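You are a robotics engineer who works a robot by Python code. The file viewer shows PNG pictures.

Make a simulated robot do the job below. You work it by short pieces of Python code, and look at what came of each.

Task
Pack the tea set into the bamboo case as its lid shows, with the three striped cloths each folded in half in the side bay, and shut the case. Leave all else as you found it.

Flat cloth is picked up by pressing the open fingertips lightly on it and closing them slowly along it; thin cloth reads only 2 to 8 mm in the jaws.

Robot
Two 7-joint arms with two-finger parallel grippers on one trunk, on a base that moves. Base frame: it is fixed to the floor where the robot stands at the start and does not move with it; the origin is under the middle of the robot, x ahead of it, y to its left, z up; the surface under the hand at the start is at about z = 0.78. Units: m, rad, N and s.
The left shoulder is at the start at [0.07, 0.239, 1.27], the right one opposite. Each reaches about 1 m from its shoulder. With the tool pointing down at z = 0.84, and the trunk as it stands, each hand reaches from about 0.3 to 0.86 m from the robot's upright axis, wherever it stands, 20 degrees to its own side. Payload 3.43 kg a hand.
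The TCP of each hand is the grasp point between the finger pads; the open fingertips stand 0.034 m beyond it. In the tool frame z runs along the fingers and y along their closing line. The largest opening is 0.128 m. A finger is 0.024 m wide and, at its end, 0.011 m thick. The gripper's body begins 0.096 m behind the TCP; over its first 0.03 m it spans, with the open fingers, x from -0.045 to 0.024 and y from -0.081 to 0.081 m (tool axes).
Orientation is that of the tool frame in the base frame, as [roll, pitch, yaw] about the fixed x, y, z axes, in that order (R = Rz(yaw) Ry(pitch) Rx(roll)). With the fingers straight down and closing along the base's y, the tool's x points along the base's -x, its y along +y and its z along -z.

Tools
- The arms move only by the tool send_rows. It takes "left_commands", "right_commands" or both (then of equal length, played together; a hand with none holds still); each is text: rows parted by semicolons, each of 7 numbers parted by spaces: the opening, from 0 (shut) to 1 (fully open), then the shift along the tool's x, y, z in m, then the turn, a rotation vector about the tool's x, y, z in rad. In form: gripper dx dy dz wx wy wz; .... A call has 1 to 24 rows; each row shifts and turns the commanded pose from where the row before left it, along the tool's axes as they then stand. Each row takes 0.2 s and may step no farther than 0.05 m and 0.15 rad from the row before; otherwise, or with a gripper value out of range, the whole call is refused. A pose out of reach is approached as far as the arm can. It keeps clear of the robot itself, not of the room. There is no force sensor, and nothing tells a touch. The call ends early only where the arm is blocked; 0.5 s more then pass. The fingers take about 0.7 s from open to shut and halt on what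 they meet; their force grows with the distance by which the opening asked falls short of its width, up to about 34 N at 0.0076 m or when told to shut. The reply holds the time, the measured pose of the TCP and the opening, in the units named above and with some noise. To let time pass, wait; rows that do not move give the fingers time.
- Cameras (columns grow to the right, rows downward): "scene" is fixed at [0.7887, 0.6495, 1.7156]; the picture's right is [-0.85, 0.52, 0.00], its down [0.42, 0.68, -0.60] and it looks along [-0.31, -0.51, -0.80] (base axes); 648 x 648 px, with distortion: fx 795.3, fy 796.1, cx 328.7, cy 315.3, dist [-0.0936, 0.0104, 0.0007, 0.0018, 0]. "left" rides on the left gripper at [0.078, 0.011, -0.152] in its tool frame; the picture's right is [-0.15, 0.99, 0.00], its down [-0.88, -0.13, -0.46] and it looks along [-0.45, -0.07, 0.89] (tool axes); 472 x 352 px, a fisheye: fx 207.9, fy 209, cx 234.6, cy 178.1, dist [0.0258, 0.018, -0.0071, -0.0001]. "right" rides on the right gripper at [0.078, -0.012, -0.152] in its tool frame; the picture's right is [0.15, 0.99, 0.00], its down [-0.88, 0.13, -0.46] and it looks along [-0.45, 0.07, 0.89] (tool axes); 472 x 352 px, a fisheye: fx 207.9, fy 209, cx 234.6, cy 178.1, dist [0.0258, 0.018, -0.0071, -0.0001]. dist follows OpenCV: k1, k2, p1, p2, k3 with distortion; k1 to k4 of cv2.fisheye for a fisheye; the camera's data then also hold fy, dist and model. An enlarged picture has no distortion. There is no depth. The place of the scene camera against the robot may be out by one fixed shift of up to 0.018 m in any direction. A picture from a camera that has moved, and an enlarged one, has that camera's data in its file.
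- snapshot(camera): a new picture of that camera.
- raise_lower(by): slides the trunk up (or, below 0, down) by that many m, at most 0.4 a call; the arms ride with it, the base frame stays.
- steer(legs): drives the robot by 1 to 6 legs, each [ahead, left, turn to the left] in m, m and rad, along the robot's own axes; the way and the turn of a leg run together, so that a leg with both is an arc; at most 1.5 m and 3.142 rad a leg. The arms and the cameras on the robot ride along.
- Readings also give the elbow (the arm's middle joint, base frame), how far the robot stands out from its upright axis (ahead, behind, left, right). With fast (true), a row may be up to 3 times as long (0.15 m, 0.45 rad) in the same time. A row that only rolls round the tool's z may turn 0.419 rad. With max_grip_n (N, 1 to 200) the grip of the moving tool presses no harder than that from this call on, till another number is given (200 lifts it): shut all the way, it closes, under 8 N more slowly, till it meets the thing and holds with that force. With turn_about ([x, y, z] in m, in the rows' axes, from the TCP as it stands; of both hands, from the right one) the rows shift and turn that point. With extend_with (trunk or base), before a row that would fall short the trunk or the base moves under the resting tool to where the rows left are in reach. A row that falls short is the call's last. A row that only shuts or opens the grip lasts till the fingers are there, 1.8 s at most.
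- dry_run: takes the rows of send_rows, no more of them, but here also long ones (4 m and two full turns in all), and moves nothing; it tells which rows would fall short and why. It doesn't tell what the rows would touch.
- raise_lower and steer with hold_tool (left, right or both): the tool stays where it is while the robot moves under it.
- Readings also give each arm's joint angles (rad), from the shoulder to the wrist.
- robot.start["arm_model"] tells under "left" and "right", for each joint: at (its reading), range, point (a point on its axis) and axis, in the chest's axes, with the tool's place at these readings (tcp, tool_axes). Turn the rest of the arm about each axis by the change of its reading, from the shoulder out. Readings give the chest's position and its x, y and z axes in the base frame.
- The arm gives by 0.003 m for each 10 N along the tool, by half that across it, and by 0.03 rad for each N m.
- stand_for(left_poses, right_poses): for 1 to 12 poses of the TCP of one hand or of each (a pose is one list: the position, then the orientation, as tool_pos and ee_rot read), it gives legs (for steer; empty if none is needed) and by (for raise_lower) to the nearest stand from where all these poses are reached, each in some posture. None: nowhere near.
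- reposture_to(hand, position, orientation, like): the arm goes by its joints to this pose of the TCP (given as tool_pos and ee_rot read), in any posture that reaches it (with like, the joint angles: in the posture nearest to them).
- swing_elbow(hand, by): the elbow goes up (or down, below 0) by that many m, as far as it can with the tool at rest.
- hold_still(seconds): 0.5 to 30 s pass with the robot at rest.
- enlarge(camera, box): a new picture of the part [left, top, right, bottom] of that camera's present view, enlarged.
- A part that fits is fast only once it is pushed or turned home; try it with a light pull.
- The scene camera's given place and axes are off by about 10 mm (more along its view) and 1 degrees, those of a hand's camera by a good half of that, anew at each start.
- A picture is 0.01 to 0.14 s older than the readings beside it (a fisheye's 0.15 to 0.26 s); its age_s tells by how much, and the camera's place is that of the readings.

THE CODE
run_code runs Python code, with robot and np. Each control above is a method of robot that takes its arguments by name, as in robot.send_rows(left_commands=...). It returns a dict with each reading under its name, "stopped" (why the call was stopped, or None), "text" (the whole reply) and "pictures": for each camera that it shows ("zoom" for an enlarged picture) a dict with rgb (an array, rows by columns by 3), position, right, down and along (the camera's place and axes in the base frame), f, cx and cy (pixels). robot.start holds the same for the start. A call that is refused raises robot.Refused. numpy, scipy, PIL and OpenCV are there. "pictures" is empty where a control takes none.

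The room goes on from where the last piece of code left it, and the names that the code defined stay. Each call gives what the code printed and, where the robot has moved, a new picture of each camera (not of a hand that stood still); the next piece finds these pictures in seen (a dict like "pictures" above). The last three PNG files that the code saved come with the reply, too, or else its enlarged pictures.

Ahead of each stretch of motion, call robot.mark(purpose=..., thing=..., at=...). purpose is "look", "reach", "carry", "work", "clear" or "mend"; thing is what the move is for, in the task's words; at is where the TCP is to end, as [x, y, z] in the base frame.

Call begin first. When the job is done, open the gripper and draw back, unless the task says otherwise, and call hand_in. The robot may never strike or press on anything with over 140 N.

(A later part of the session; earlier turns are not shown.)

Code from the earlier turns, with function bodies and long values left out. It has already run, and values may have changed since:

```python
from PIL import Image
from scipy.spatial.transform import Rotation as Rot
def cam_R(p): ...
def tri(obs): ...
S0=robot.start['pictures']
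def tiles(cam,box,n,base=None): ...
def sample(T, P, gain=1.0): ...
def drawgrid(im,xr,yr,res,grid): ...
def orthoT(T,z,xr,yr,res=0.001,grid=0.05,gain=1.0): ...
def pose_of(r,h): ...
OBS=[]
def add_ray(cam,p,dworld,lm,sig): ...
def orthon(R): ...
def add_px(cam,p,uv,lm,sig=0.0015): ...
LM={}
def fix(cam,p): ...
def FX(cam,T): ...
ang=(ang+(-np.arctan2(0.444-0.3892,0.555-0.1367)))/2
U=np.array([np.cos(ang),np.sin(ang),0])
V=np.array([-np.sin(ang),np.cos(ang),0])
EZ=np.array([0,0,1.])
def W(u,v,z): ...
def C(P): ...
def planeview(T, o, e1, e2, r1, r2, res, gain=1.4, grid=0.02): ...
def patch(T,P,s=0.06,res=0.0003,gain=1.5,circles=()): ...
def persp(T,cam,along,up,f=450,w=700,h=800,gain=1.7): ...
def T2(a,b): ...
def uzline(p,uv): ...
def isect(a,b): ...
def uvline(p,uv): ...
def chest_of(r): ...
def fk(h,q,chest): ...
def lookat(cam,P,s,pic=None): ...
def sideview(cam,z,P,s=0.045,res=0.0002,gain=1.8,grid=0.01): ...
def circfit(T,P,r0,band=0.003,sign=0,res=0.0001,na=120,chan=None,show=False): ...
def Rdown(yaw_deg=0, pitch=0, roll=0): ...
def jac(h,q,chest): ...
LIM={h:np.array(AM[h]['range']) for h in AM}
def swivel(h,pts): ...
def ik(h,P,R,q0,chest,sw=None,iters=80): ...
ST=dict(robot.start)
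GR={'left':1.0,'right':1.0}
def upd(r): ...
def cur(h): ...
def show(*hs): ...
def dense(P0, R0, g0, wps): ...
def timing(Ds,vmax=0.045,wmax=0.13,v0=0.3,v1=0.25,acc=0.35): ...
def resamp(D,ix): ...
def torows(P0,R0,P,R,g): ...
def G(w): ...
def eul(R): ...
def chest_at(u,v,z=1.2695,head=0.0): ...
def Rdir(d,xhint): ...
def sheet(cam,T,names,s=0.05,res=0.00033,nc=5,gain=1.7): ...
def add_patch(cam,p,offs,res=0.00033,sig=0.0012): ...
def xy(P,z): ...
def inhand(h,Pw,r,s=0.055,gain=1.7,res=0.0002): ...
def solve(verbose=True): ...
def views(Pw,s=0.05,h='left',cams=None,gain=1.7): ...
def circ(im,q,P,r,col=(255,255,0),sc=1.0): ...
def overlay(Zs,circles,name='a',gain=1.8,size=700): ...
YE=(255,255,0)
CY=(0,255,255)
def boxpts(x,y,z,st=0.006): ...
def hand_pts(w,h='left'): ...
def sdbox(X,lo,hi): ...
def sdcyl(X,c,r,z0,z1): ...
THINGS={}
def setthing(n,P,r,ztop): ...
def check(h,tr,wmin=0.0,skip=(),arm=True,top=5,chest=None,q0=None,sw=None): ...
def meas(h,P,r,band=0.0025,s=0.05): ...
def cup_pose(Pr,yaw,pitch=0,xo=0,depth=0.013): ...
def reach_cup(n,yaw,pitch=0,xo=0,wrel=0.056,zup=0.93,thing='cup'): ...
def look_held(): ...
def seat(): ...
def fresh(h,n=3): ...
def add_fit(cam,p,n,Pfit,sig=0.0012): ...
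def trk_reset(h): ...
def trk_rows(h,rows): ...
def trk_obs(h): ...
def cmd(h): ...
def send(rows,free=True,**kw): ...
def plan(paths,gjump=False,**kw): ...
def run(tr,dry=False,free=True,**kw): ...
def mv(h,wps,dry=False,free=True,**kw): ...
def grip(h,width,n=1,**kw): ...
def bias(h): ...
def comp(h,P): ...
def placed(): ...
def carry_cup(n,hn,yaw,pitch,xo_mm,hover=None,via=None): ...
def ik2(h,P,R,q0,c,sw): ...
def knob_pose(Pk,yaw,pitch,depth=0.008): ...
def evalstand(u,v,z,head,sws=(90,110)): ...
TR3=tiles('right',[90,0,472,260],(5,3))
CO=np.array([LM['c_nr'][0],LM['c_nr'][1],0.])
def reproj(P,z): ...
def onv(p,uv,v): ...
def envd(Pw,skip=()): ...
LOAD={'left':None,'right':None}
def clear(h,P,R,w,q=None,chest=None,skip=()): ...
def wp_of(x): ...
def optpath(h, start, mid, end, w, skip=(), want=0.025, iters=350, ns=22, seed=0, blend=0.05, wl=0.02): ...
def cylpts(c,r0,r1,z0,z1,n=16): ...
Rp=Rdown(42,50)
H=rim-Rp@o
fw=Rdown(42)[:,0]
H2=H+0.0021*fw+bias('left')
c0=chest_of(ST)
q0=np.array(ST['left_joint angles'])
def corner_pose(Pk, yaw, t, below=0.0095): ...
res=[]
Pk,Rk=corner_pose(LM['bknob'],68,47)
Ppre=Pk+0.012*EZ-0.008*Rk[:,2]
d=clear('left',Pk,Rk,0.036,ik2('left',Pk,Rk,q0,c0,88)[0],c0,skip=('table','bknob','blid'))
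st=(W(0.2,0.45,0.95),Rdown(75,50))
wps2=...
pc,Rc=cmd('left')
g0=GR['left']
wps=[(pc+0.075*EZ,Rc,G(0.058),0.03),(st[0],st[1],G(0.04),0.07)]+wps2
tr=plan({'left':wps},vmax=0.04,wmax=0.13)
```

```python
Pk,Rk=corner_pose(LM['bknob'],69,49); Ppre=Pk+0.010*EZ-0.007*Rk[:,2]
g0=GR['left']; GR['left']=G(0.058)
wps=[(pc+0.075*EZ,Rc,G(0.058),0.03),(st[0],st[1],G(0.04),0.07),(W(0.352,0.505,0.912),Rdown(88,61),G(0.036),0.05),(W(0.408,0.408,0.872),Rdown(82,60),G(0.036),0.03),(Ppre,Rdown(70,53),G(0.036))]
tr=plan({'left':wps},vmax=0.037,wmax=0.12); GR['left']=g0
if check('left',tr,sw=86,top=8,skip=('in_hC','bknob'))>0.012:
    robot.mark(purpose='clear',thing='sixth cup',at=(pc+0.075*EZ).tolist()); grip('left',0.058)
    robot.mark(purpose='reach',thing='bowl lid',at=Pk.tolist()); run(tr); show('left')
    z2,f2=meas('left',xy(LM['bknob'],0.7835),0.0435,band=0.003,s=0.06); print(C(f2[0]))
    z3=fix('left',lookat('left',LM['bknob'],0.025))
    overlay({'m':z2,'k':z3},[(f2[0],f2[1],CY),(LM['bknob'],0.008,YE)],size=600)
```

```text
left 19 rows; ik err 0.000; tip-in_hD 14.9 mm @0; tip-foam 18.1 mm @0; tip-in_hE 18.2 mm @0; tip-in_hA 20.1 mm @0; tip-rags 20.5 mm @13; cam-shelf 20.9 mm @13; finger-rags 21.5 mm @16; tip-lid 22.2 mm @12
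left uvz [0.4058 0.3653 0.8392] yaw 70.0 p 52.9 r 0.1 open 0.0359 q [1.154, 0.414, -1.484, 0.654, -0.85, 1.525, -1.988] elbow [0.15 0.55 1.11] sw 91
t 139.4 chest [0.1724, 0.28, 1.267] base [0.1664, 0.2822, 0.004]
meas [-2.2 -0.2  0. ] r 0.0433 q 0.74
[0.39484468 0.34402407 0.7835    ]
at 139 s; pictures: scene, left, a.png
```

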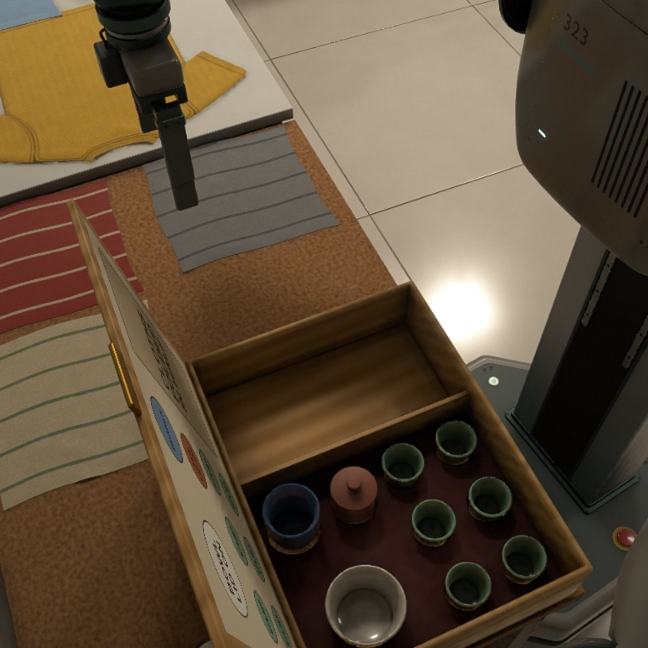

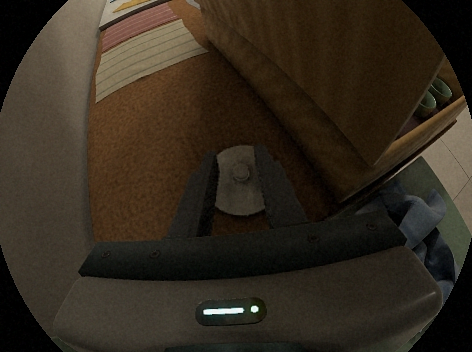

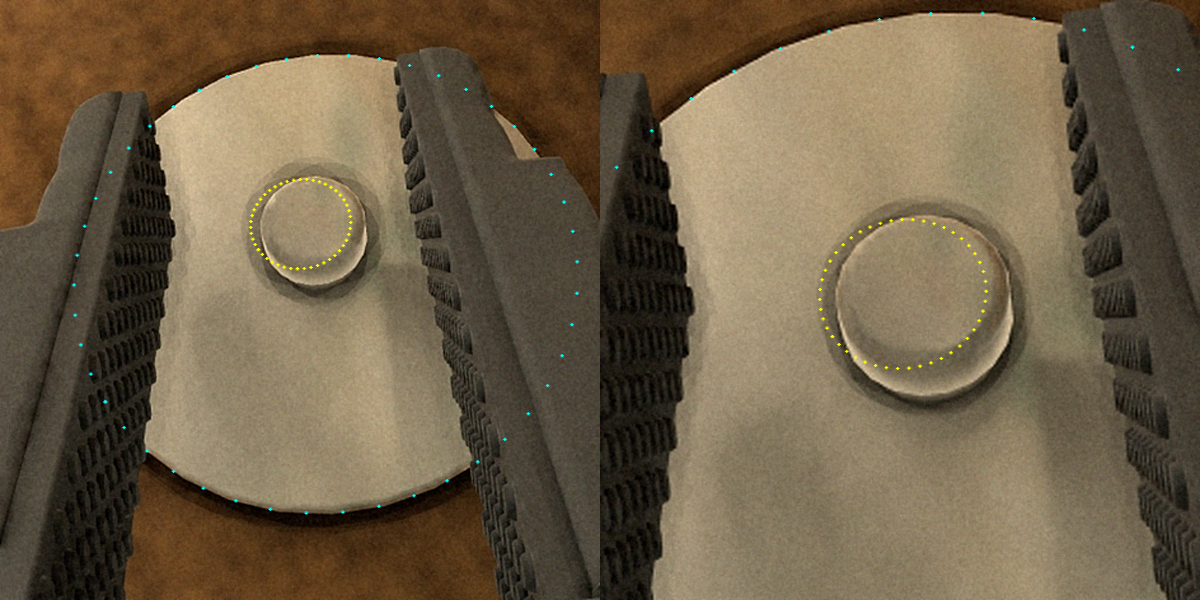

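```python
LM['bknob']=W(0.3950,0.3441,0.8025)
Pk,Rk=corner_pose(LM['bknob'],69,49,0.0098); Pk=Pk+0.0008*Rdown(69)[:,0]
mv('left',[(Pk+bias('left'),Rk,G(0.036))],vmax=0.012); show('left'); pb=cur('left')[0]; print((pb-Pk)*1000)
grip('left',0,max_grip_n=22); print(ST['left_opening'],(cur('left')[0]-pb)*1000)
p,R=cur('left'); o=R.T@(LM['bknob']-p); print(o*1000)
z2,f2=meas('left',xy(LM['bknob'],0.7835),0.0433,band=0.002,s=0.06); print(C(f2[0]))
z3=fix('left',lookat('left',LM['bknob'],0.025))
overlay({'m':z2,'k':z3},[(f2[0],f2[1],CY),(LM['bknob'],0.008,YE)],size=600)
```

```text
left uvz [0.4007 0.3604 0.8242] yaw 68.7 p 49.0 r 0.1 open 0.0359 q [1.154, 0.426, -1.511, 0.728, -0.901, 1.464, -1.962] elbow [0.15 0.55 1.11] sw 90
t 141.5 chest [0.1724, 0.28, 1.267] base [0.1664, 0.2822, 0.004]
[-0.34285598  0.48512543  0.13747805]
0.0159 [0.2 0.4 0.3]
[-4.98810299 -0.59513023 27.79006831]
meas [-0.5  0.5  0. ] r 0.0435 q 0.87
[0.39441351 0.34456686 0.7835    ]
at 142 s; pictures: scene, left, a.png
```

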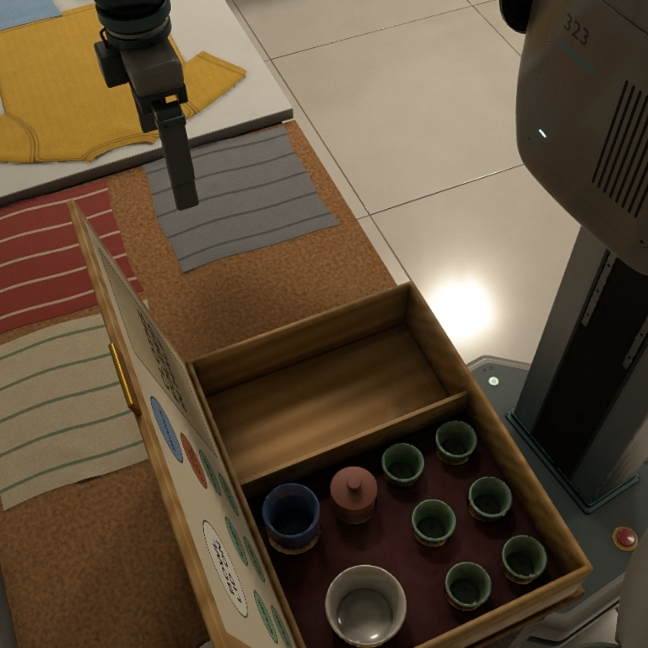

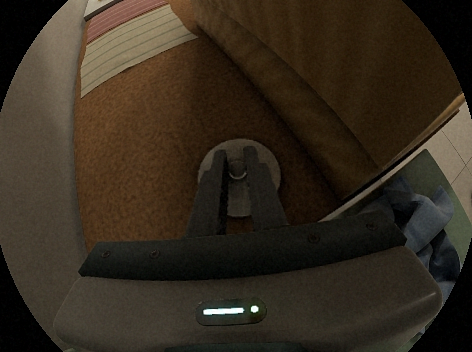

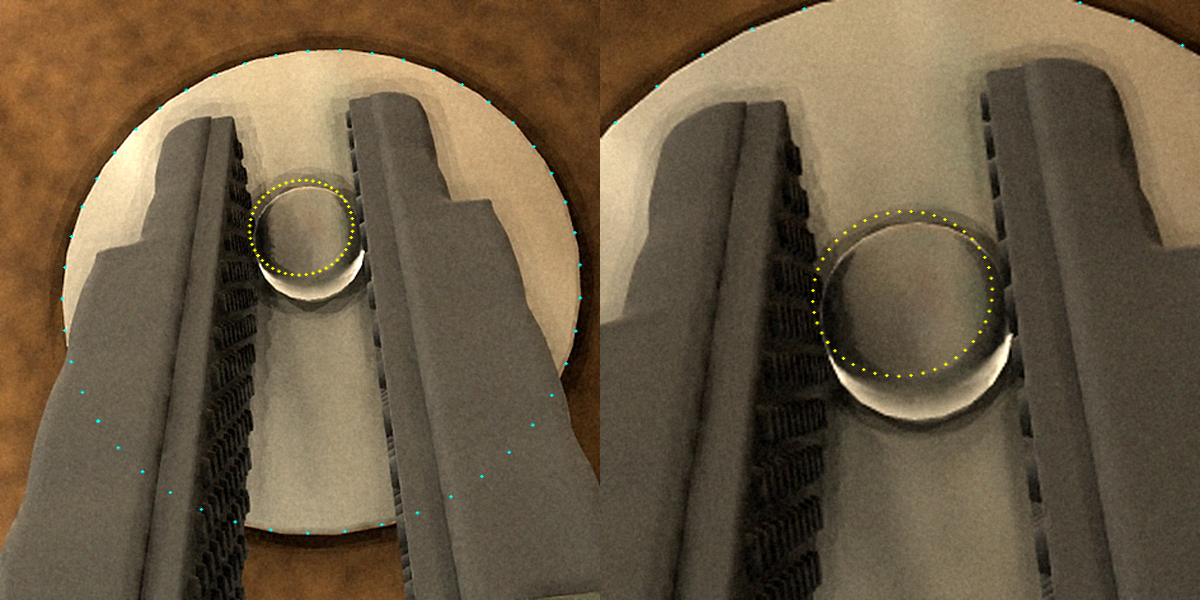

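```python
od=R.T@(f2[0]-p)   # disc centre in the hand
LOAD['left']=(cylpts(f2[0],0.04,0.044,0.7775,0.785,24)-p)@R; THINGS.pop('blid');THINGS.pop('bknob')
Rp=Rdown(105,49); seatz=0.8409+0.0012; tgt=xy(LM['in_bowl'],seatz); H=tgt-Rp@od
pc,Rc=cmd('left')
wps=[(pc+0.016*EZ,Rdown(70,52),0,0.012),(W(0.412,0.41,0.872),Rdown(82,60),0,0.03),(W(0.372,0.515,0.922),Rdown(90,61),0,0.05),(W(0.25,0.515,0.955),Rdown(98,54),0,0.06),(H+0.068*EZ,Rp,0,0.03),(H+0.016*EZ,Rp,0)]
tr=plan({'left':wps},vmax=0.03,wmax=0.11); d=check('left',tr,wmin=0.016,sw=88,top=10,skip=('table','bowl')); run(tr,dry=True)
```

```text
left 20 rows; ik err 0.000; load-rags -6.3 mm @4; cam-shelf 13.3 mm @4; wrist-shelf 13.9 mm @6; fore-shelf 17.9 mm @6; load-left wall 19.8 mm @18; body-lid 20.9 mm @0; load-lid 22.6 mm @6; tip-rags 23.3 mm @4; finger-rags 23.8 mm @3; load-desk 25.5 mm @3
dry 20 rows: every row is in reach
at 142 s; pictures: scene
```

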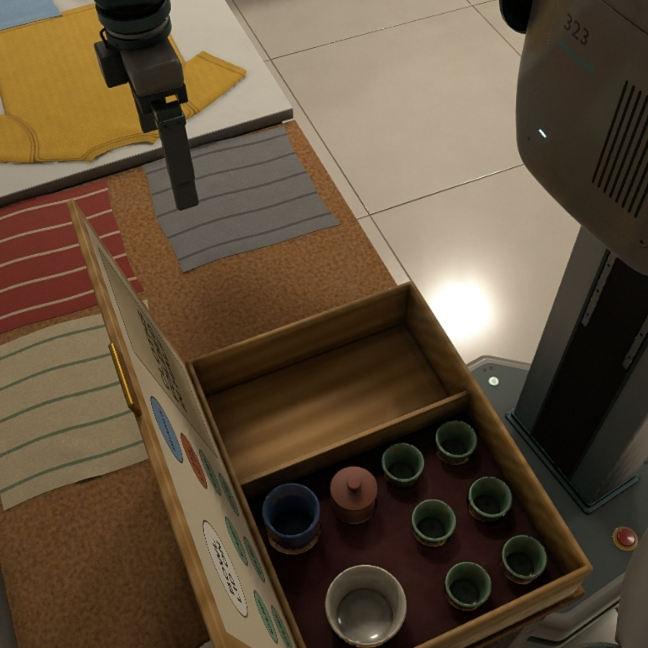

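```python
st=(pc+0.016*EZ,Rdown(70,52))
w2=optpath('left',st,[[0.41,0.39,0.885,84,62],[0.37,0.505,0.92,90,62]],[(W(0.25,0.51,0.955),Rdown(98,54),0,0.06)],0.016,skip=('table','bowl'),want=0.026,iters=500,blend=0.035)
wps=[(st[0],st[1],0,0.012)]+[(w[0],w[1],0,w[3]) for w in w2]+[(H+0.072*EZ,Rp,0,0.03),(H+0.016*EZ,Rp,0)]
tr=plan({'left':wps},vmax=0.03,wmax=0.11); d=check('left',tr,wmin=0.016,sw=88,top=10,skip=('table','bowl')); run(tr,dry=True)
```

```text
cost 0.1 [([0.411, 0.397, 0.9], 98, 66), ([0.383, 0.517, 0.958], 99, 65)]
left 23 rows; ik err 0.000; load-left wall 19.8 mm @21; body-lid 20.7 mm @0; cam-shelf 21.2 mm @4; load-rags 21.4 mm @7; wrist-shelf 23.9 mm @9; load-lid 25.5 mm @8; body-rags 25.7 mm @0; fore-shelf 26.3 mm @1; finger-rags 26.7 mm @0; cam-lid 30.6 mm @2
dry 23 rows: every row is in reach
at 142 s; pictures: scene
```

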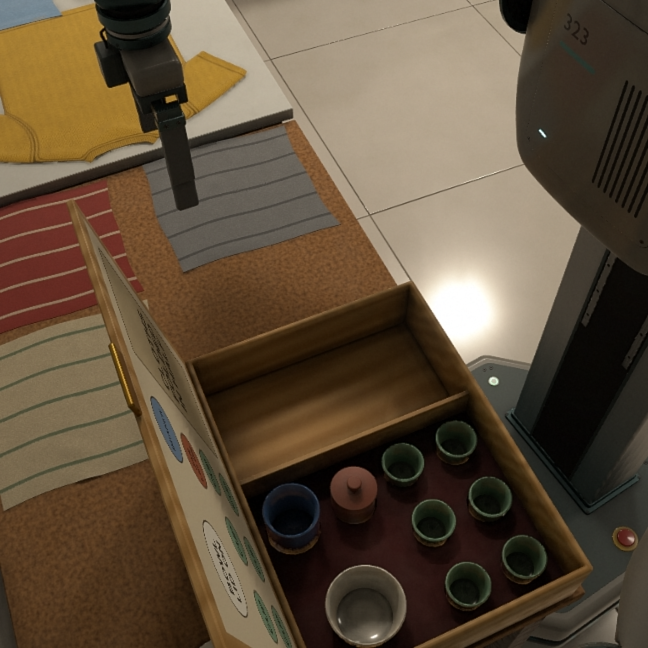

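```python
robot.mark(purpose='carry',thing='bowl lid',at=H.tolist()); run(tr); show('left')
p,R=cur('left'); c=p+R@od; print((c-tgt)*1000)
z2,f2=meas('left',c,0.0434,band=0.002,s=0.065)
zs=fix('scene',lookat('scene',c,0.06))
overlay({'m':z2,'k':zs},[(c,0.0434,CY),(LM['in_bowl'],0.0425,YE)],size=700)
```

```text
left uvz [0.2255 0.3661 0.8993] yaw 104.8 p 49.1 r 0.2 open 0.0156 q [1.094, 1.122, -1.588, 2.026, -1.286, 0.576, -0.923] elbow [-0.06  0.75  1.17] sw 81
t 148.5 chest [0.1712, 0.281, 1.2669] base [0.1664, 0.2822, 0.004]
[ 0.16955081 -0.13542662 16.23494165]
meas [0.  0.2 0. ] r 0.0433 q 0.75
at 148 s; pictures: scene, left, a.png
```

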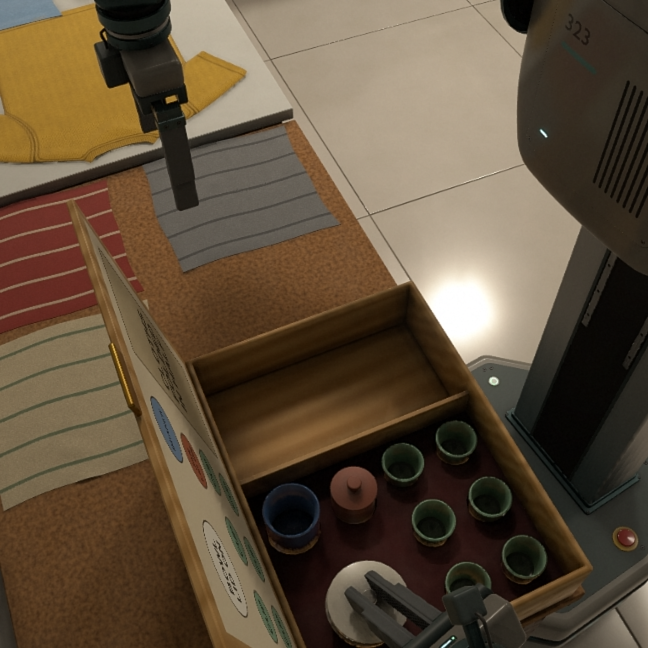

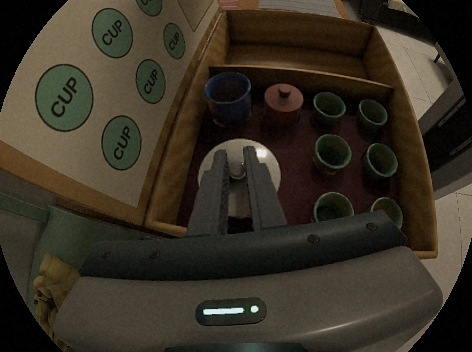

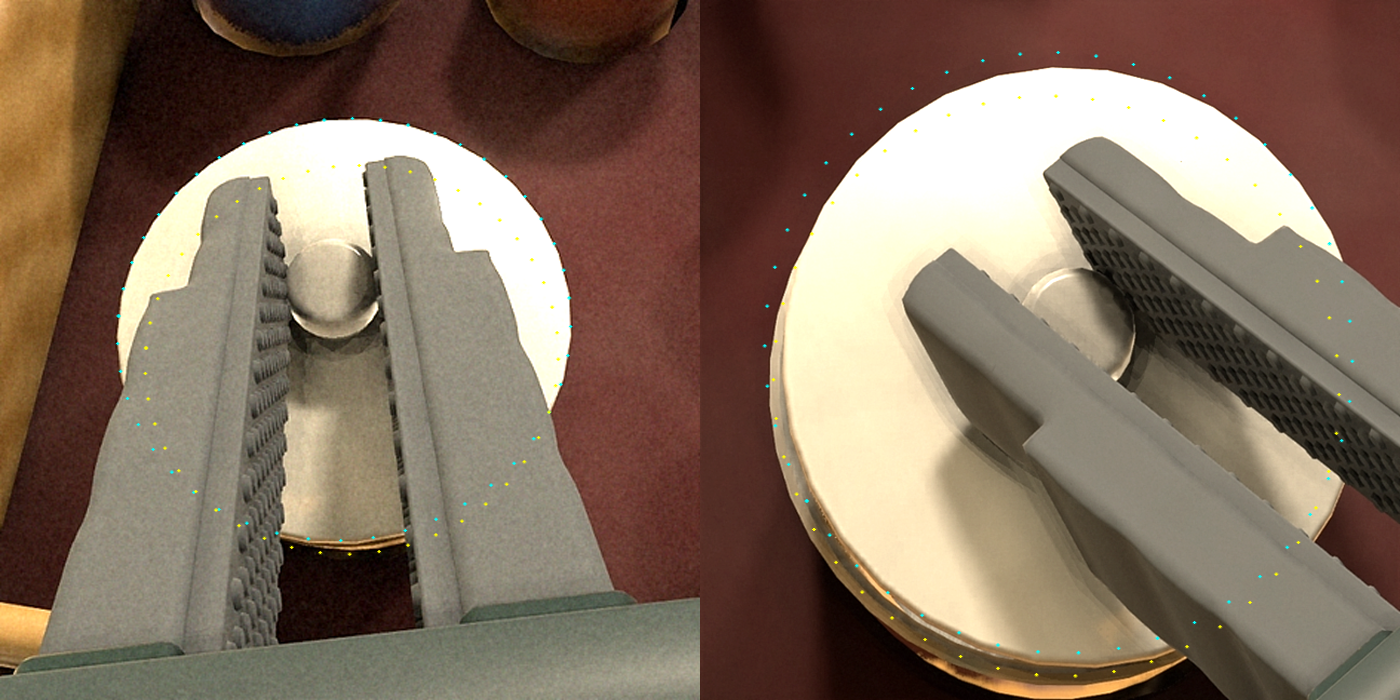

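```python
fl=circfit([zs],c-0.0025*Rdown(105)[:,0],0.0434,band=0.0025); print('lid',C(fl[0]),fl[1:])
# the bowl's rim as the scene camera saw it bare, with the present calibration
o_=[o for o in OBS if o[0]=='scene' and isinstance(o[4],str) and o[4]=='in_bowl'][0]; qs=fix('scene',S0['scene']); d=cam_R(qs).T@o_[3]; Bs=qs['position']+d*(0.8409-qs['position'][2])/d[2]; print('bowl',C(Bs),C(LM['in_bowl']))
overlay({'k':zs},[(fl[0],fl[1],CY),(Bs,0.0425,YE)],size=800)
for n,r_ in (('in_beaker',0.032),('in_hE',0.025),('in_hD',0.025)):
    z,f=meas('left',LM[n],r_,band=0.0025); print(n,((C(f[0])-C(LM[n]))*1000).round(1))
```

```text
lid [0.2287082  0.35189242 0.85833494] (np.float64(0.042945950419494706), 0.6416666666666667)
bowl [0.22984778 0.34916101 0.8409    ] [0.22980092 0.34924687 0.84086238]
meas [ 0.6 -2.7  0. ] r 0.0320 q 0.82
in_beaker [ 0.9 -2.6  0. ]
meas [ 0.2 -2.5  0. ] r 0.0250 q 1.00
in_hE [ 0.5 -2.5  0. ]
meas [-0.1 -2.   0. ] r 0.0250 q 0.91
in_hD [ 0.2 -2.   0. ]
at 148 s; pictures: a.png
```

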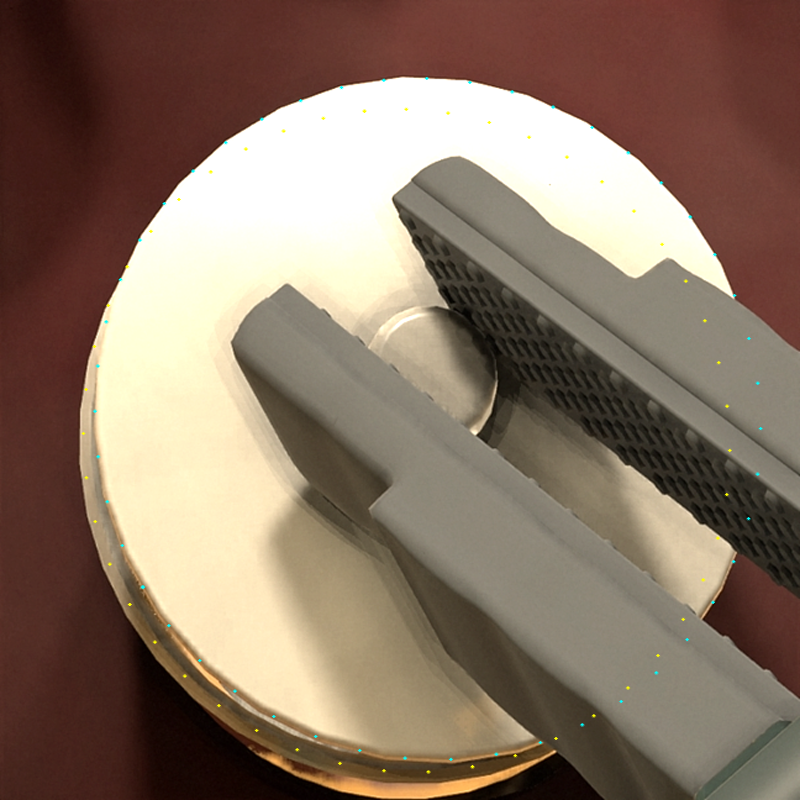

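```python
H2=H+0.0008*U-0.0025*V+bias('left')
mv('left',[(H2+0.009*EZ,Rp,0,0.003),(H2-0.0025*EZ,None,0)],vmax=0.006,free=False); show('left')
p,R=cur('left'); c=p+R@od; print((c-tgt)*1000,bias('left')*1000)
z2,f2=meas('left',c,0.0434,band=0.002,s=0.065)
zs=fix('scene',lookat('scene',c,0.06))
overlay({'m':z2,'k':zs},[(c,0.0434,CY),(xy(Bs,0.842),0.0434,YE)],size=700)
```

```text
left uvz [0.2261 0.3639 0.882 ] yaw 104.8 p 49.1 r 0.2 open 0.0156 q [1.063, 1.105, -1.592, 2.0, -1.29, 0.557, -0.949] elbow [-0.06  0.75  1.16] sw 81
t 149.9 chest [0.1711, 0.2809, 1.2669] base [0.1664, 0.2822, 0.004]
[ 0.46955081 -2.43542662 -1.06505835] [-0.02058568 -0.13458958 -1.60644427]
meas [0.  0.2 0. ] r 0.0434 q 0.78
at 150 s; pictures: scene, left, a.png
```

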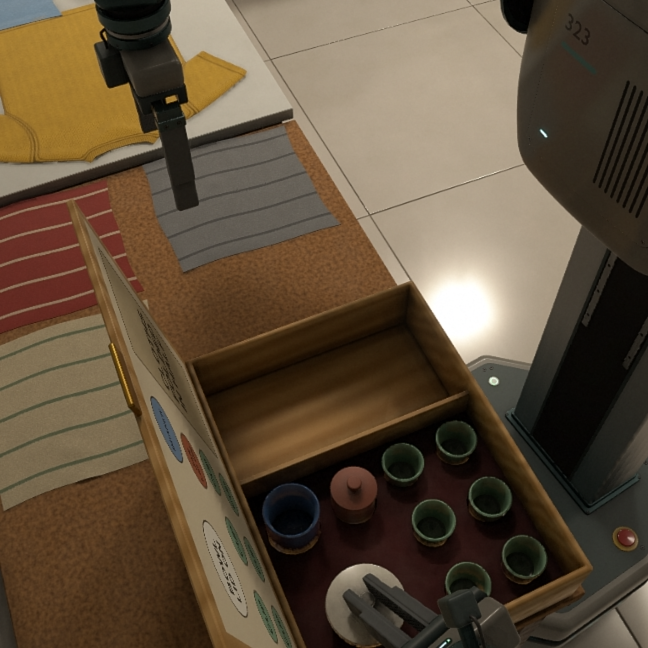

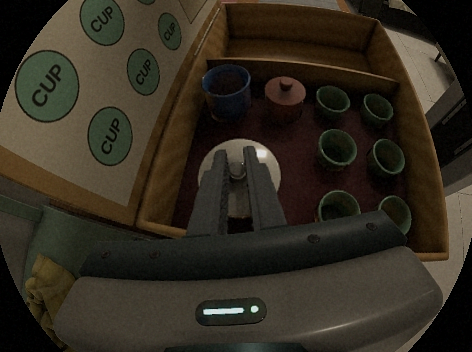

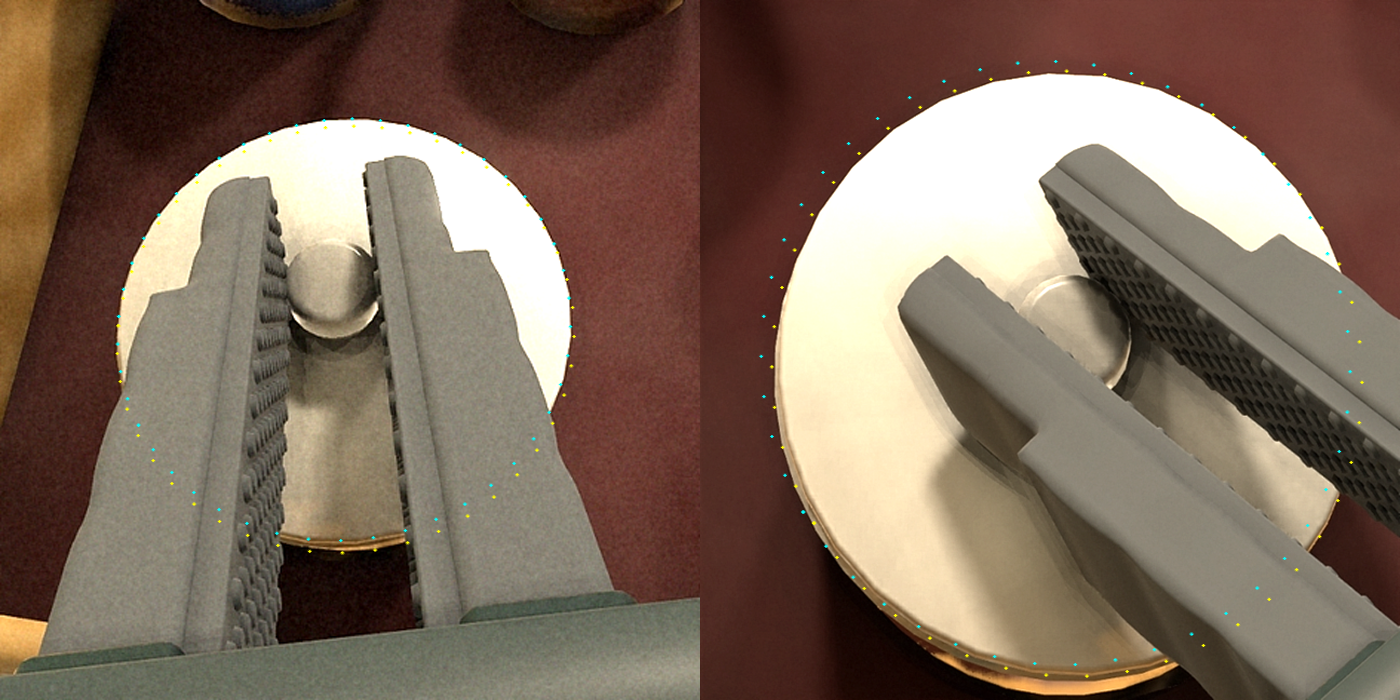

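```python
LOAD['left']=None; setthing('bowl',LM['in_bowl'],0.044,0.848); setthing('bknob',LM['in_bowl'],0.009,0.861)
QN={'left':np.array([1.2,0.4,-1.6,1.7,-1.8,1.4,-1.6]),'right':np.array([1.3,0.4,-1.6,1.7,-1.7,1.4,-1.9])}
def margin(h,P,R,c):
    q,e=ik2(h,P,R,QN[h],c,92); m=np.minimum(q-LIM[h][:,0],LIM[h][:,1]-q); m[3]=min(LIM[h][3,1]-q[3],q[3]-0.5)
    if e>0.002: return -e*5,q,0
    pts=fk(h,q,c)[2]; X=np.vstack([pts[3]+np.linspace(0,1,8)[:,None]*(pts[5]-pts[3])]); dl=(envd(X)['lid']-np.linspace(0.068,0.05,8)).min()
    return min(m.min(),dl*5),q,int(m.argmin())+1
greyP=[('right',W(0.036,-0.335,0.811),Rdown(0)),('left',W(0.236,-0.335,0.811),Rdown(0)),('right',W(0.045,-0.29,0.96),Rdown(0)),('left',W(0.245,-0.29,0.96),Rdown(0))]
bayP=[('right',W(0.057,0.13,0.825),Rdown(0)),('left',W(0.257,0.13,0.825),Rdown(0)),('right',W(0.057,0.02,1.02),Rdown(0)),('left',W(0.257,0.02,1.02),Rdown(0)),('right',W(0.057,0.13,0.92),Rdown(0)),
      ('right',W(0.352,-0.335,0.811),Rdown(0)),('right',W(0.37,-0.066,0.811),Rdown(-10)),('right',W(0.045,-0.16,0.83),Rdown(-15)),('left',W(0.238,-0.212,0.811),Rdown(-15)),('right',W(0.05,-0.14,0.98),Rdown(-10))]
res=[]
for u in (-0.40,-0.36,-0.32,-0.28):
  for v in (-0.22,-0.16,-0.10,-0.04,0.02):
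    for hd in (-15,-5,7.4):
        c=chest_at(u,v,1.267,hd); g=min(margin(h,P,R,c)[0] for h,P,R in greyP); b=min(margin(h,P,R,c)[0] for h,P,R in bayP); res.append((round(g,2),round(b,2),u,v,hd))
print('both',sorted(res,key=lambda r:-min(r[:2]))[:5]); print('grey',sorted(res,key=lambda r:-r[0])[:6]); print('bay',sorted(res,key=lambda r:-r[1])[:8])
```

```text
both [(np.float64(0.07), np.float64(0.09), -0.32, 0.02, -15), (np.float64(0.06), np.float64(0.08), -0.28, 0.02, -15), (np.float64(0.05), np.float64(0.03), -0.32, -0.1, -5), (np.float64(0.01), np.float64(0.09), -0.36, -0.16, 7.4), (np.float64(0.16), np.float64(0.01), -0.32, -0.04, -15)]
grey [(np.float64(0.47), -7.77, -0.4, -0.22, -15), (np.float64(0.46), -5.0, -0.4, -0.16, -15), (np.float64(0.41), -4.25, -0.36, -0.22, -15), (np.float64(0.39), -4.6, -0.4, -0.22, -5), (np.float64(0.38), -3.59, -0.4, -0.1, -15), (np.float64(0.34), -2.79, -0.36, -0.16, -15)]
bay [(-1.92, np.float64(0.09), -0.4, -0.1, 7.4), (np.float64(0.01), np.float64(0.09), -0.36, -0.16, 7.4), (-1.07, np.float64(0.09), -0.36, -0.1, 7.4), (-0.45, np.float64(0.09), -0.36, -0.04, -5), (-12.44, np.float64(0.09), -0.36, 0.02, -5), (-0.35, np.float64(0.09), -0.32, -0.16, 7.4), (np.float64(0.01), np.float64(0.09), -0.32, -0.04, -5), (np.float64(0.07), np.float64(0.09), -0.32, 0.02, -15)]
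at 150 s; pictures: none, as the robot has not moved
```

```python
def margin2(h,P,R,c,sw=92):
    q,e=ik2(h,P,R,QN[h],c,sw); m=np.minimum(q-LIM[h][:,0],LIM[h][:,1]-q); m[3]=min(LIM[h][3,1]-q[3],q[3]-0.45)
    if e>0.002: return -e*5,q,0
    pts=fk(h,q,c)[2]; X=np.vstack([pts[3]+np.linspace(0,0.7,6)[:,None]*(pts[5]-pts[3])]); dl=(envd(X)['lid']-np.linspace(0.068,0.05,6)).min()
    return (m.min(),q,int(m.argmin())+1) if m.min()<dl*5 else (dl*5,q,9)
res=[]
for hd,vs in ((-30,(0.06,0.1,0.14)),(-22,(0.0,0.04,0.08)),(-15,(-0.04,-0.01,0.02)),(-8,(-0.08,-0.05)),(0,(-0.13,-0.10))):
  for v in vs:
    for u in (-0.36,-0.32,-0.28,-0.24):
        c=chest_at(u,v,1.267,hd); ms=[margin2(h,P,R,c) for h,P,R in greyP+bayP]; res.append((round(float(min(m[0] for m in ms)),2),u,v,hd,['%.2f/%d'%(m[0],m[2]) for m in ms]))
for r_ in sorted(res,key=lambda r:-r[0])[:6]: print(r_[:4],' '.join(r_[4]))
def P6(P,R): return list(map(float,P))+eul(R)
r=robot.stand_for(left_poses=[P6(P,R) for h,P,R in greyP+bayP if h=='left'],right_poses=[P6(P,R) for h,P,R in greyP+bayP if h=='right']); print(r['text'])
```

```text
(0.09, -0.28, 0.08, -22) 0.39/4 0.09/2 0.19/4 0.30/2 0.18/2 0.26/9 0.29/4 0.17/9 0.17/2 0.17/7 0.29/2 0.28/4 0.21/9 0.14/4
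(0.08, -0.28, 0.04, -22) 0.34/4 0.23/2 0.16/4 0.25/9 0.08/2 0.29/9 0.34/2 0.20/9 0.08/2 0.26/7 0.22/2 0.29/4 0.14/9 0.16/4
(0.08, -0.32, -0.01, -15) 0.33/4 0.18/2 0.16/4 0.37/2 0.08/2 0.40/9 0.34/2 0.41/6 0.08/2 0.34/7 0.19/2 0.34/4 0.39/9 0.22/4
(0.07, -0.32, 0.02, -15) 0.35/4 0.07/2 0.17/4 0.29/2 0.15/2 0.38/9 0.41/2 0.42/6 0.15/2 0.28/7 0.26/2 0.32/4 0.41/9 0.20/4
(0.07, -0.32, -0.05, -8) 0.23/4 0.13/2 0.07/4 0.30/2 0.10/2 0.45/9 0.36/2 0.42/6 0.11/2 0.50/7 0.31/2 0.30/4 0.45/9 0.18/4
(0.06, -0.28, 0.02, -15) 0.25/4 0.11/2 0.06/4 0.29/2 0.14/2 0.33/9 0.32/4 0.31/9 0.13/2 0.40/7 0.37/2 0.22/4 0.25/9 0.08/4
legs: [[0.0, 0.0, -0.524]]
by: -0.2
at 150 s; pictures: scene
```

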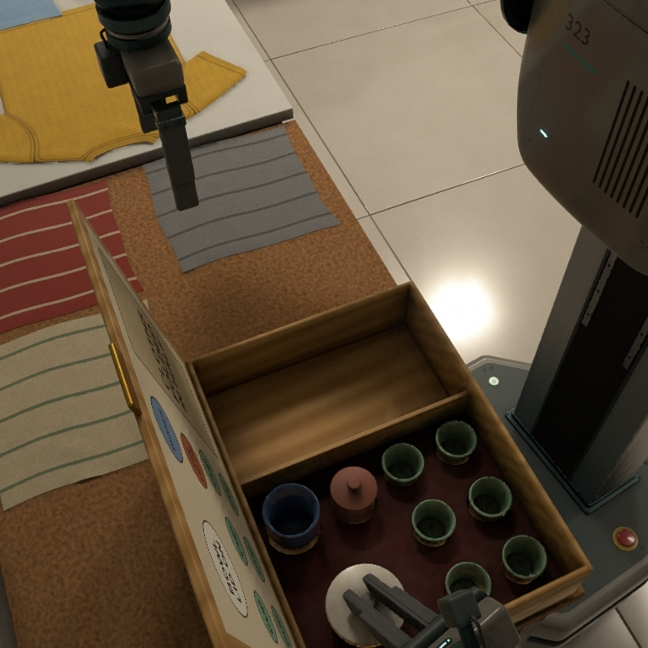

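```python
def leg_to(u,v,hd):
    bx,by,bh=ST['robot x, y, heading']; th=ang+np.radians(hd)-bh; d=Rot.from_rotvec(EZ*-bh).apply(W(u,v,0)-np.array([bx,by,0]))[:2]
    M=np.eye(2) if abs(th)<1e-6 else np.array([[np.sin(th),-(1-np.cos(th))],[1-np.cos(th),np.sin(th)]])/th
    a=np.linalg.solve(M,d); return [float(a[0]),float(a[1]),float(th)]
def ride(leg,s):
    bx,by,bh=ST['robot x, y, heading']; th=leg[2]*s; b=np.array([bx,by,0])
    M=np.eye(2) if abs(th)<1e-6 else np.array([[np.sin(th),-(1-np.cos(th))],[1-np.cos(th),np.sin(th)]])/th
    d=Rot.from_rotvec(EZ*bh).apply(np.r_[M@np.array(leg[:2])*s,0]); Rz=Rot.from_rotvec(EZ*th).as_matrix()
    return Rz,b+d-Rz@b
def check_ride(leg,hands):
    for h,(P,R,q,w) in hands.items():
        best={}; c=chest_of(ST)
        for s in np.linspace(0,1,15):
            Rz,t=ride(leg,s)
            for k,v in clear(h,Rz@P+t,Rz@R,w,q,(Rz@c[0]+t,Rz@c[1])).items(): best[k]=min(best.get(k,9),v)
        print(h,'ends',C(Rz@P+t).round(3),sorted([(round(v*1000),k) for k,v in best.items()])[:4])
leg=leg_to(-0.30,0.01,-17); print(leg)
pc,Rc=cmd('left'); Pu=W(0.19,0.30,0.99); Ru=Rdown(50,10)
g0=GR['left']; GR['left']=G(0.032)
wps=[(pc+0.05*EZ,Rc,G(0.034),0.025),(Pu,Ru,G(0.04))]
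tr=plan({'left':wps},vmax=0.045,wmax=0.14); GR['left']=g0; check('left',tr,skip=('bknob','bowl')); run(tr,dry=True)
qe=ik2('left',Pu,Ru,ST['left_joint angles'],chest_of(ST),85)[0]; print(qe.round(2))
check_ride(leg,{'left':(Pu,Ru,qe,0.04),'right':(*cur('right'),np.array(ST['right_joint angles']),0.128)})
```

```text
[-0.05255702569173033, -0.10950329849300398, -0.42971456490824395]
left 12 rows; ik err 0.000; finger-left wall 34.7 mm @0; tip-left wall 36.0 mm @0; body-lid 41.4 mm @0; tip-far wall 46.6 mm @0; tip-lid 56.3 mm @0
dry 12 rows: every row is in reach
[ 1.57  0.69 -1.71  2.17 -1.51  1.35 -0.94]
left ends [0.168 0.    0.99 ] [(68, ('body', 'lid')), (85, ('tip', 'right wall')), (85, ('upper', 'lid')), (92, ('body', 'tab'))]
right ends [ 0.051 -0.421  1.101] [(97, ('tip', 'lid')), (101, ('body', 'lid')), (101, ('finger', 'lid')), (143, ('wrist', 'lid'))]
at 150 s; pictures: scene
```

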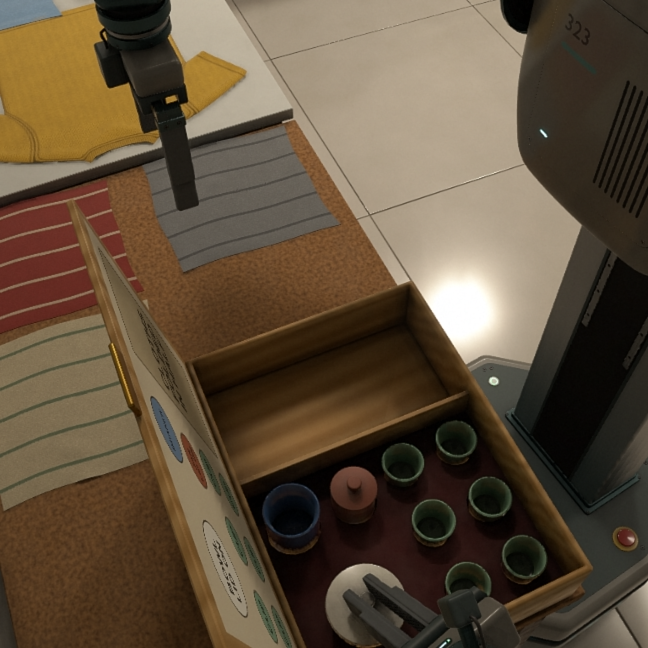

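```python
robot.mark(purpose='clear',thing='bowl lid',at=Pu.tolist())
pc,Rc=cmd('left'); up=Rc.T@(0.002*EZ)
send({'left':['0 %.5f %.5f %.5f 0 0 0'%tuple(up),'%.4f 0 0 0 0 0 0'%G(0.032)]},free=False); print(ST['left_opening'])
pc,Rc=cmd('left')
run(plan({'left':[(pc+0.05*EZ,Rc,G(0.034),0.025),(Pu,Ru,G(0.04))]},vmax=0.045,wmax=0.14)); show('left')
robot.mark(purpose='reach',thing='grey striped cloth',at=W(0.236,-0.335,0.811).tolist())
r=upd(robot.steer(legs=[leg])); trk_reset('left'); trk_reset('right'); show(); print(C(np.r_[ST['robot x, y, heading'][:2],0]))
zs=fix('scene',lookat('scene',LM['in_bowl'],0.06)); f=circfit([zs],xy(Bs,0.842),0.0434,band=0.002); print((f[0]-Bs)*1000,f[1:])
overlay({'k':zs},[(xy(Bs,0.842),0.0434,YE),(xy(Bs,0.861),0.008,YE)],size=700)
```

```text
0.0315
left uvz [0.1908 0.2995 0.9904] yaw 50.0 p 10.0 r -0.1 open 0.0403 q [1.569, 0.695, -1.698, 2.192, -1.511, 1.361, -0.92] elbow [0.11 0.65 1.26] sw 85
t 154.3 chest [0.1717, 0.2801, 1.2666] base [0.1664, 0.2822, 0.004]
left uvz [0.1683 0.0013 0.9899] yaw 25.6 p 10.0 r -0.1 open 0.0403 q [1.569, 0.695, -1.698, 2.194, -1.513, 1.36, -0.918] elbow [0.24 0.35 1.26] sw 85
right uvz [ 0.0527 -0.4206  1.1004] yaw -24.0 p 0.0 r -0.1 open 0.1279 q [1.677, 1.082, -1.475, 2.244, -1.415, 1.684, -1.845] elbow [-0.19 -0.66  1.29] sw 94
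t 156.7 chest [0.0972, 0.1827, 1.2666] base [0.0925, 0.1868, -0.428]
[-0.30014961  0.00992049  0.        ]
[-0.35736775  0.39650567  1.1       ] (np.float64(0.042952161970666695), 0.65)
at 157 s; pictures: scene, right, left, a.png
```

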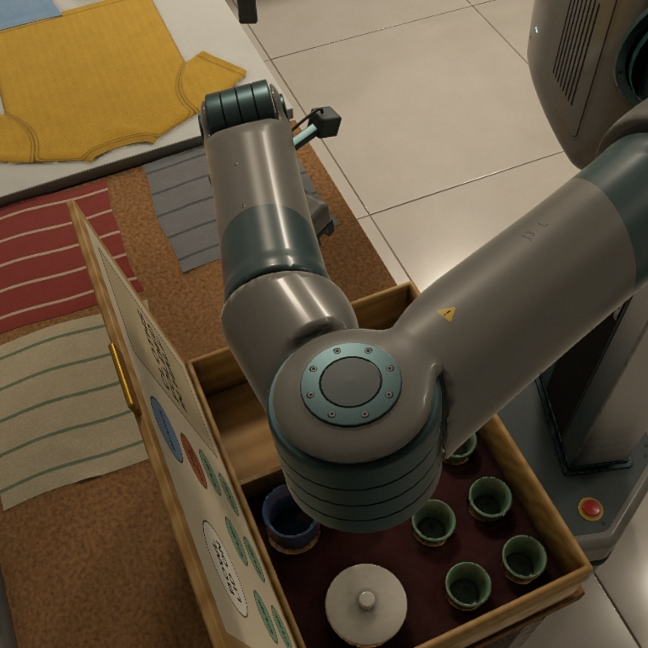

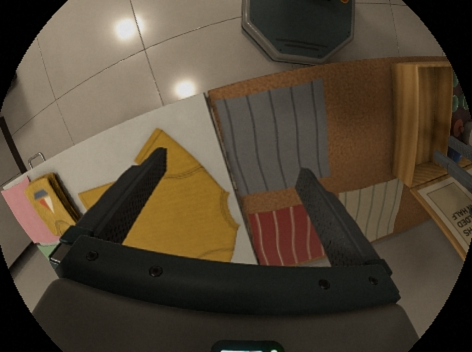

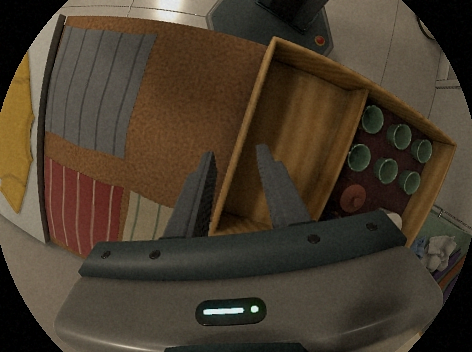

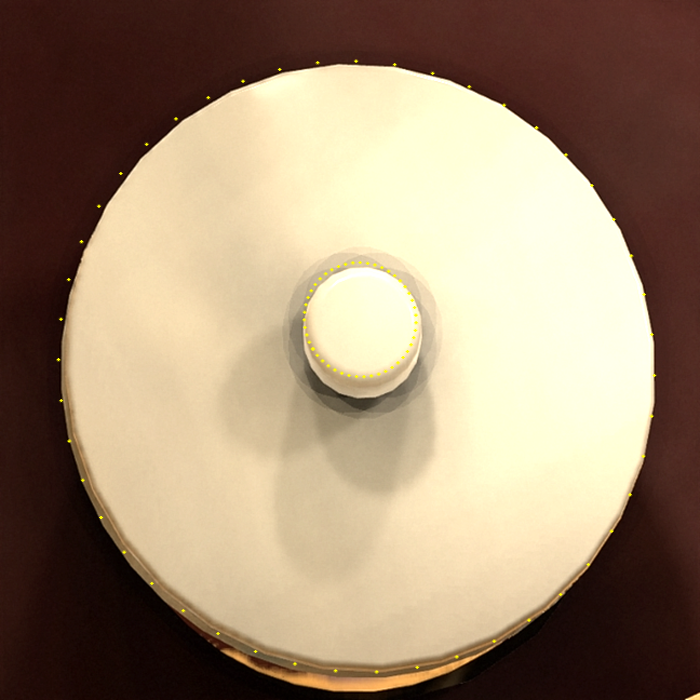

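```python
TR4=tiles('right',[195,50,440,280],(4,3))
def clothmap(Ts,z=0.779,ur=(-0.03,0.62),vr=(-0.5,0.2),res=0.0007,gain=1.7,grid=0.02): return planeview(Ts,xy(CO,z),U,V,ur,vr,res,gain=gain,grid=grid)
Image.fromarray(clothmap(FX('right',TR4))).save('a.png')
Image.fromarray(clothmap(FX('right',TR3))).save('b.png')
```

```text
at 157 s; pictures: a.png, b.png
```

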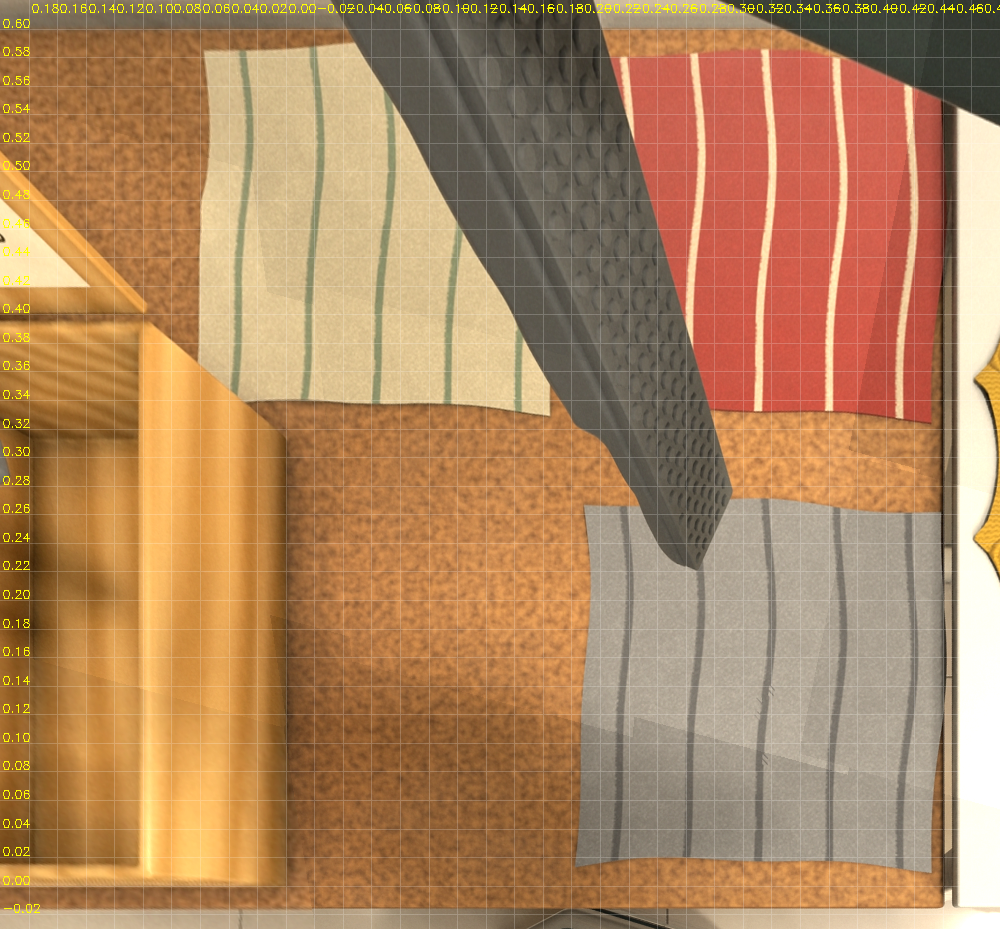

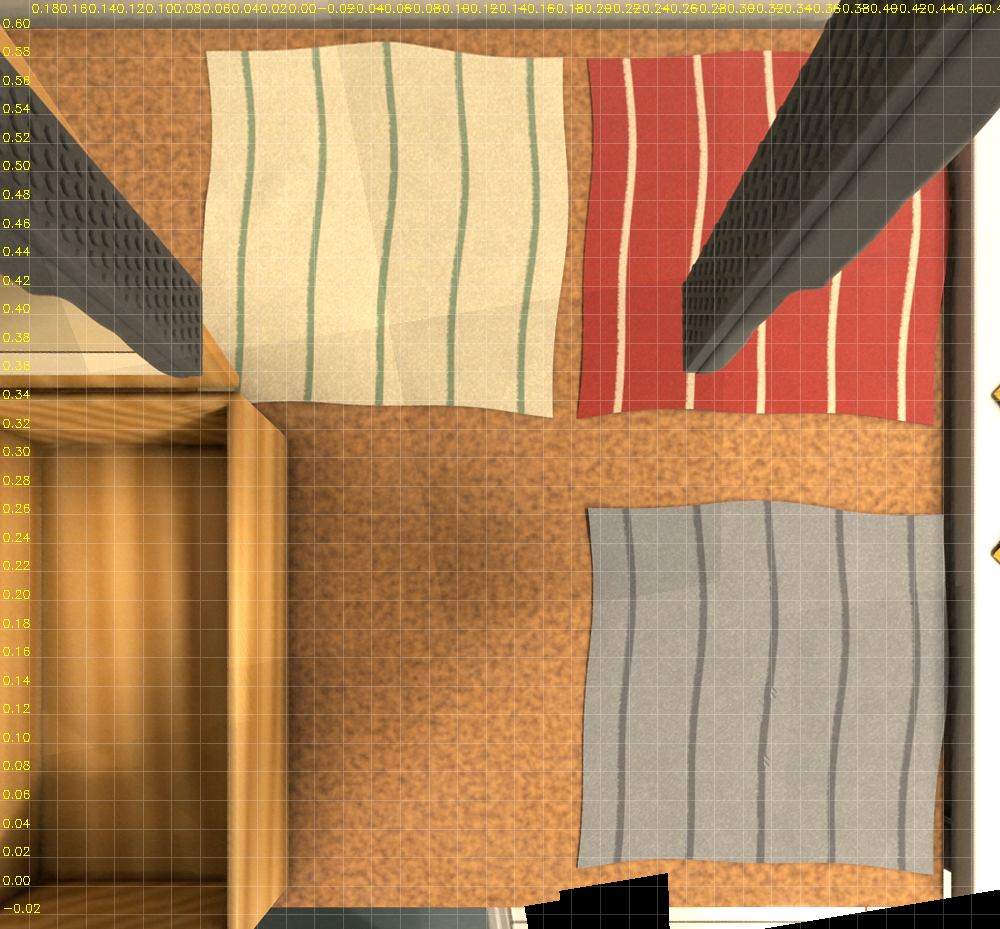

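```python
ZC=0.8108; WO=0.042
PL_=W(0.245,-0.337,ZC); PR_=W(0.045,-0.329,ZC); Rc_=Rdown(-2)
paths={'left':[(PL_+0.075*EZ,Rc_,G(WO),0.06),(PL_,None,None)],'right':[(PR_+0.075*EZ,Rc_,G(WO),0.06),(PR_,None,None)]}
tr=plan(paths,vmax=0.045,v1=0.08,acc=0.25)
for h in tr: check(h,tr,skip=('table',),sw=92)
run(tr,dry=True)
def dry_wp(paths):
    rows={}
    for h,w in paths.items():
        rows[h+'_commands']='; '.join(torows(*cmd(h),[x[0] for x in w],[x[1] for x in w],[x[2] for x in w]))
    t=robot.dry_run(**rows)['text']; print(t); return t
def pair(uL,uR,v,z,yaw=0,g=0): return (W(uL,v,z),Rdown(yaw),g),(W(uR,v,z),Rdown(yaw),g)
seq=[pair(0.245,0.045,-0.333,0.89,g=0.3),pair(0.245,0.045,-0.333,0.811,g=0.3),pair(0.25,0.05,-0.3,0.96),pair(0.255,0.055,-0.15,1.03),pair(0.257,0.057,0.02,1.03),pair(0.257,0.057,0.04,0.92),pair(0.257,0.057,0.13,0.825),pair(0.257,0.057,0.13,0.93)]
dry_wp({'left':[s[0] for s in seq],'right':[s[1] for s in seq]})
```

```text
left 14 rows; ik err 0.000; upper-tab 46.0 mm @4; upper-lid 46.1 mm @4; fore-tab 66.0 mm @4; fore-lid 66.1 mm @4; tip-right wall 72.6 mm @2
right 14 rows; ik err 0.000; body-white 101.6 mm @13; finger-white 103.2 mm @13; tip-white 107.8 mm @10; wrist-white 169.5 mm @13; cam-white 173.1 mm @13
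dry 14 rows: every row is in reach
every row is in reach
at 157 s; pictures: scene
```

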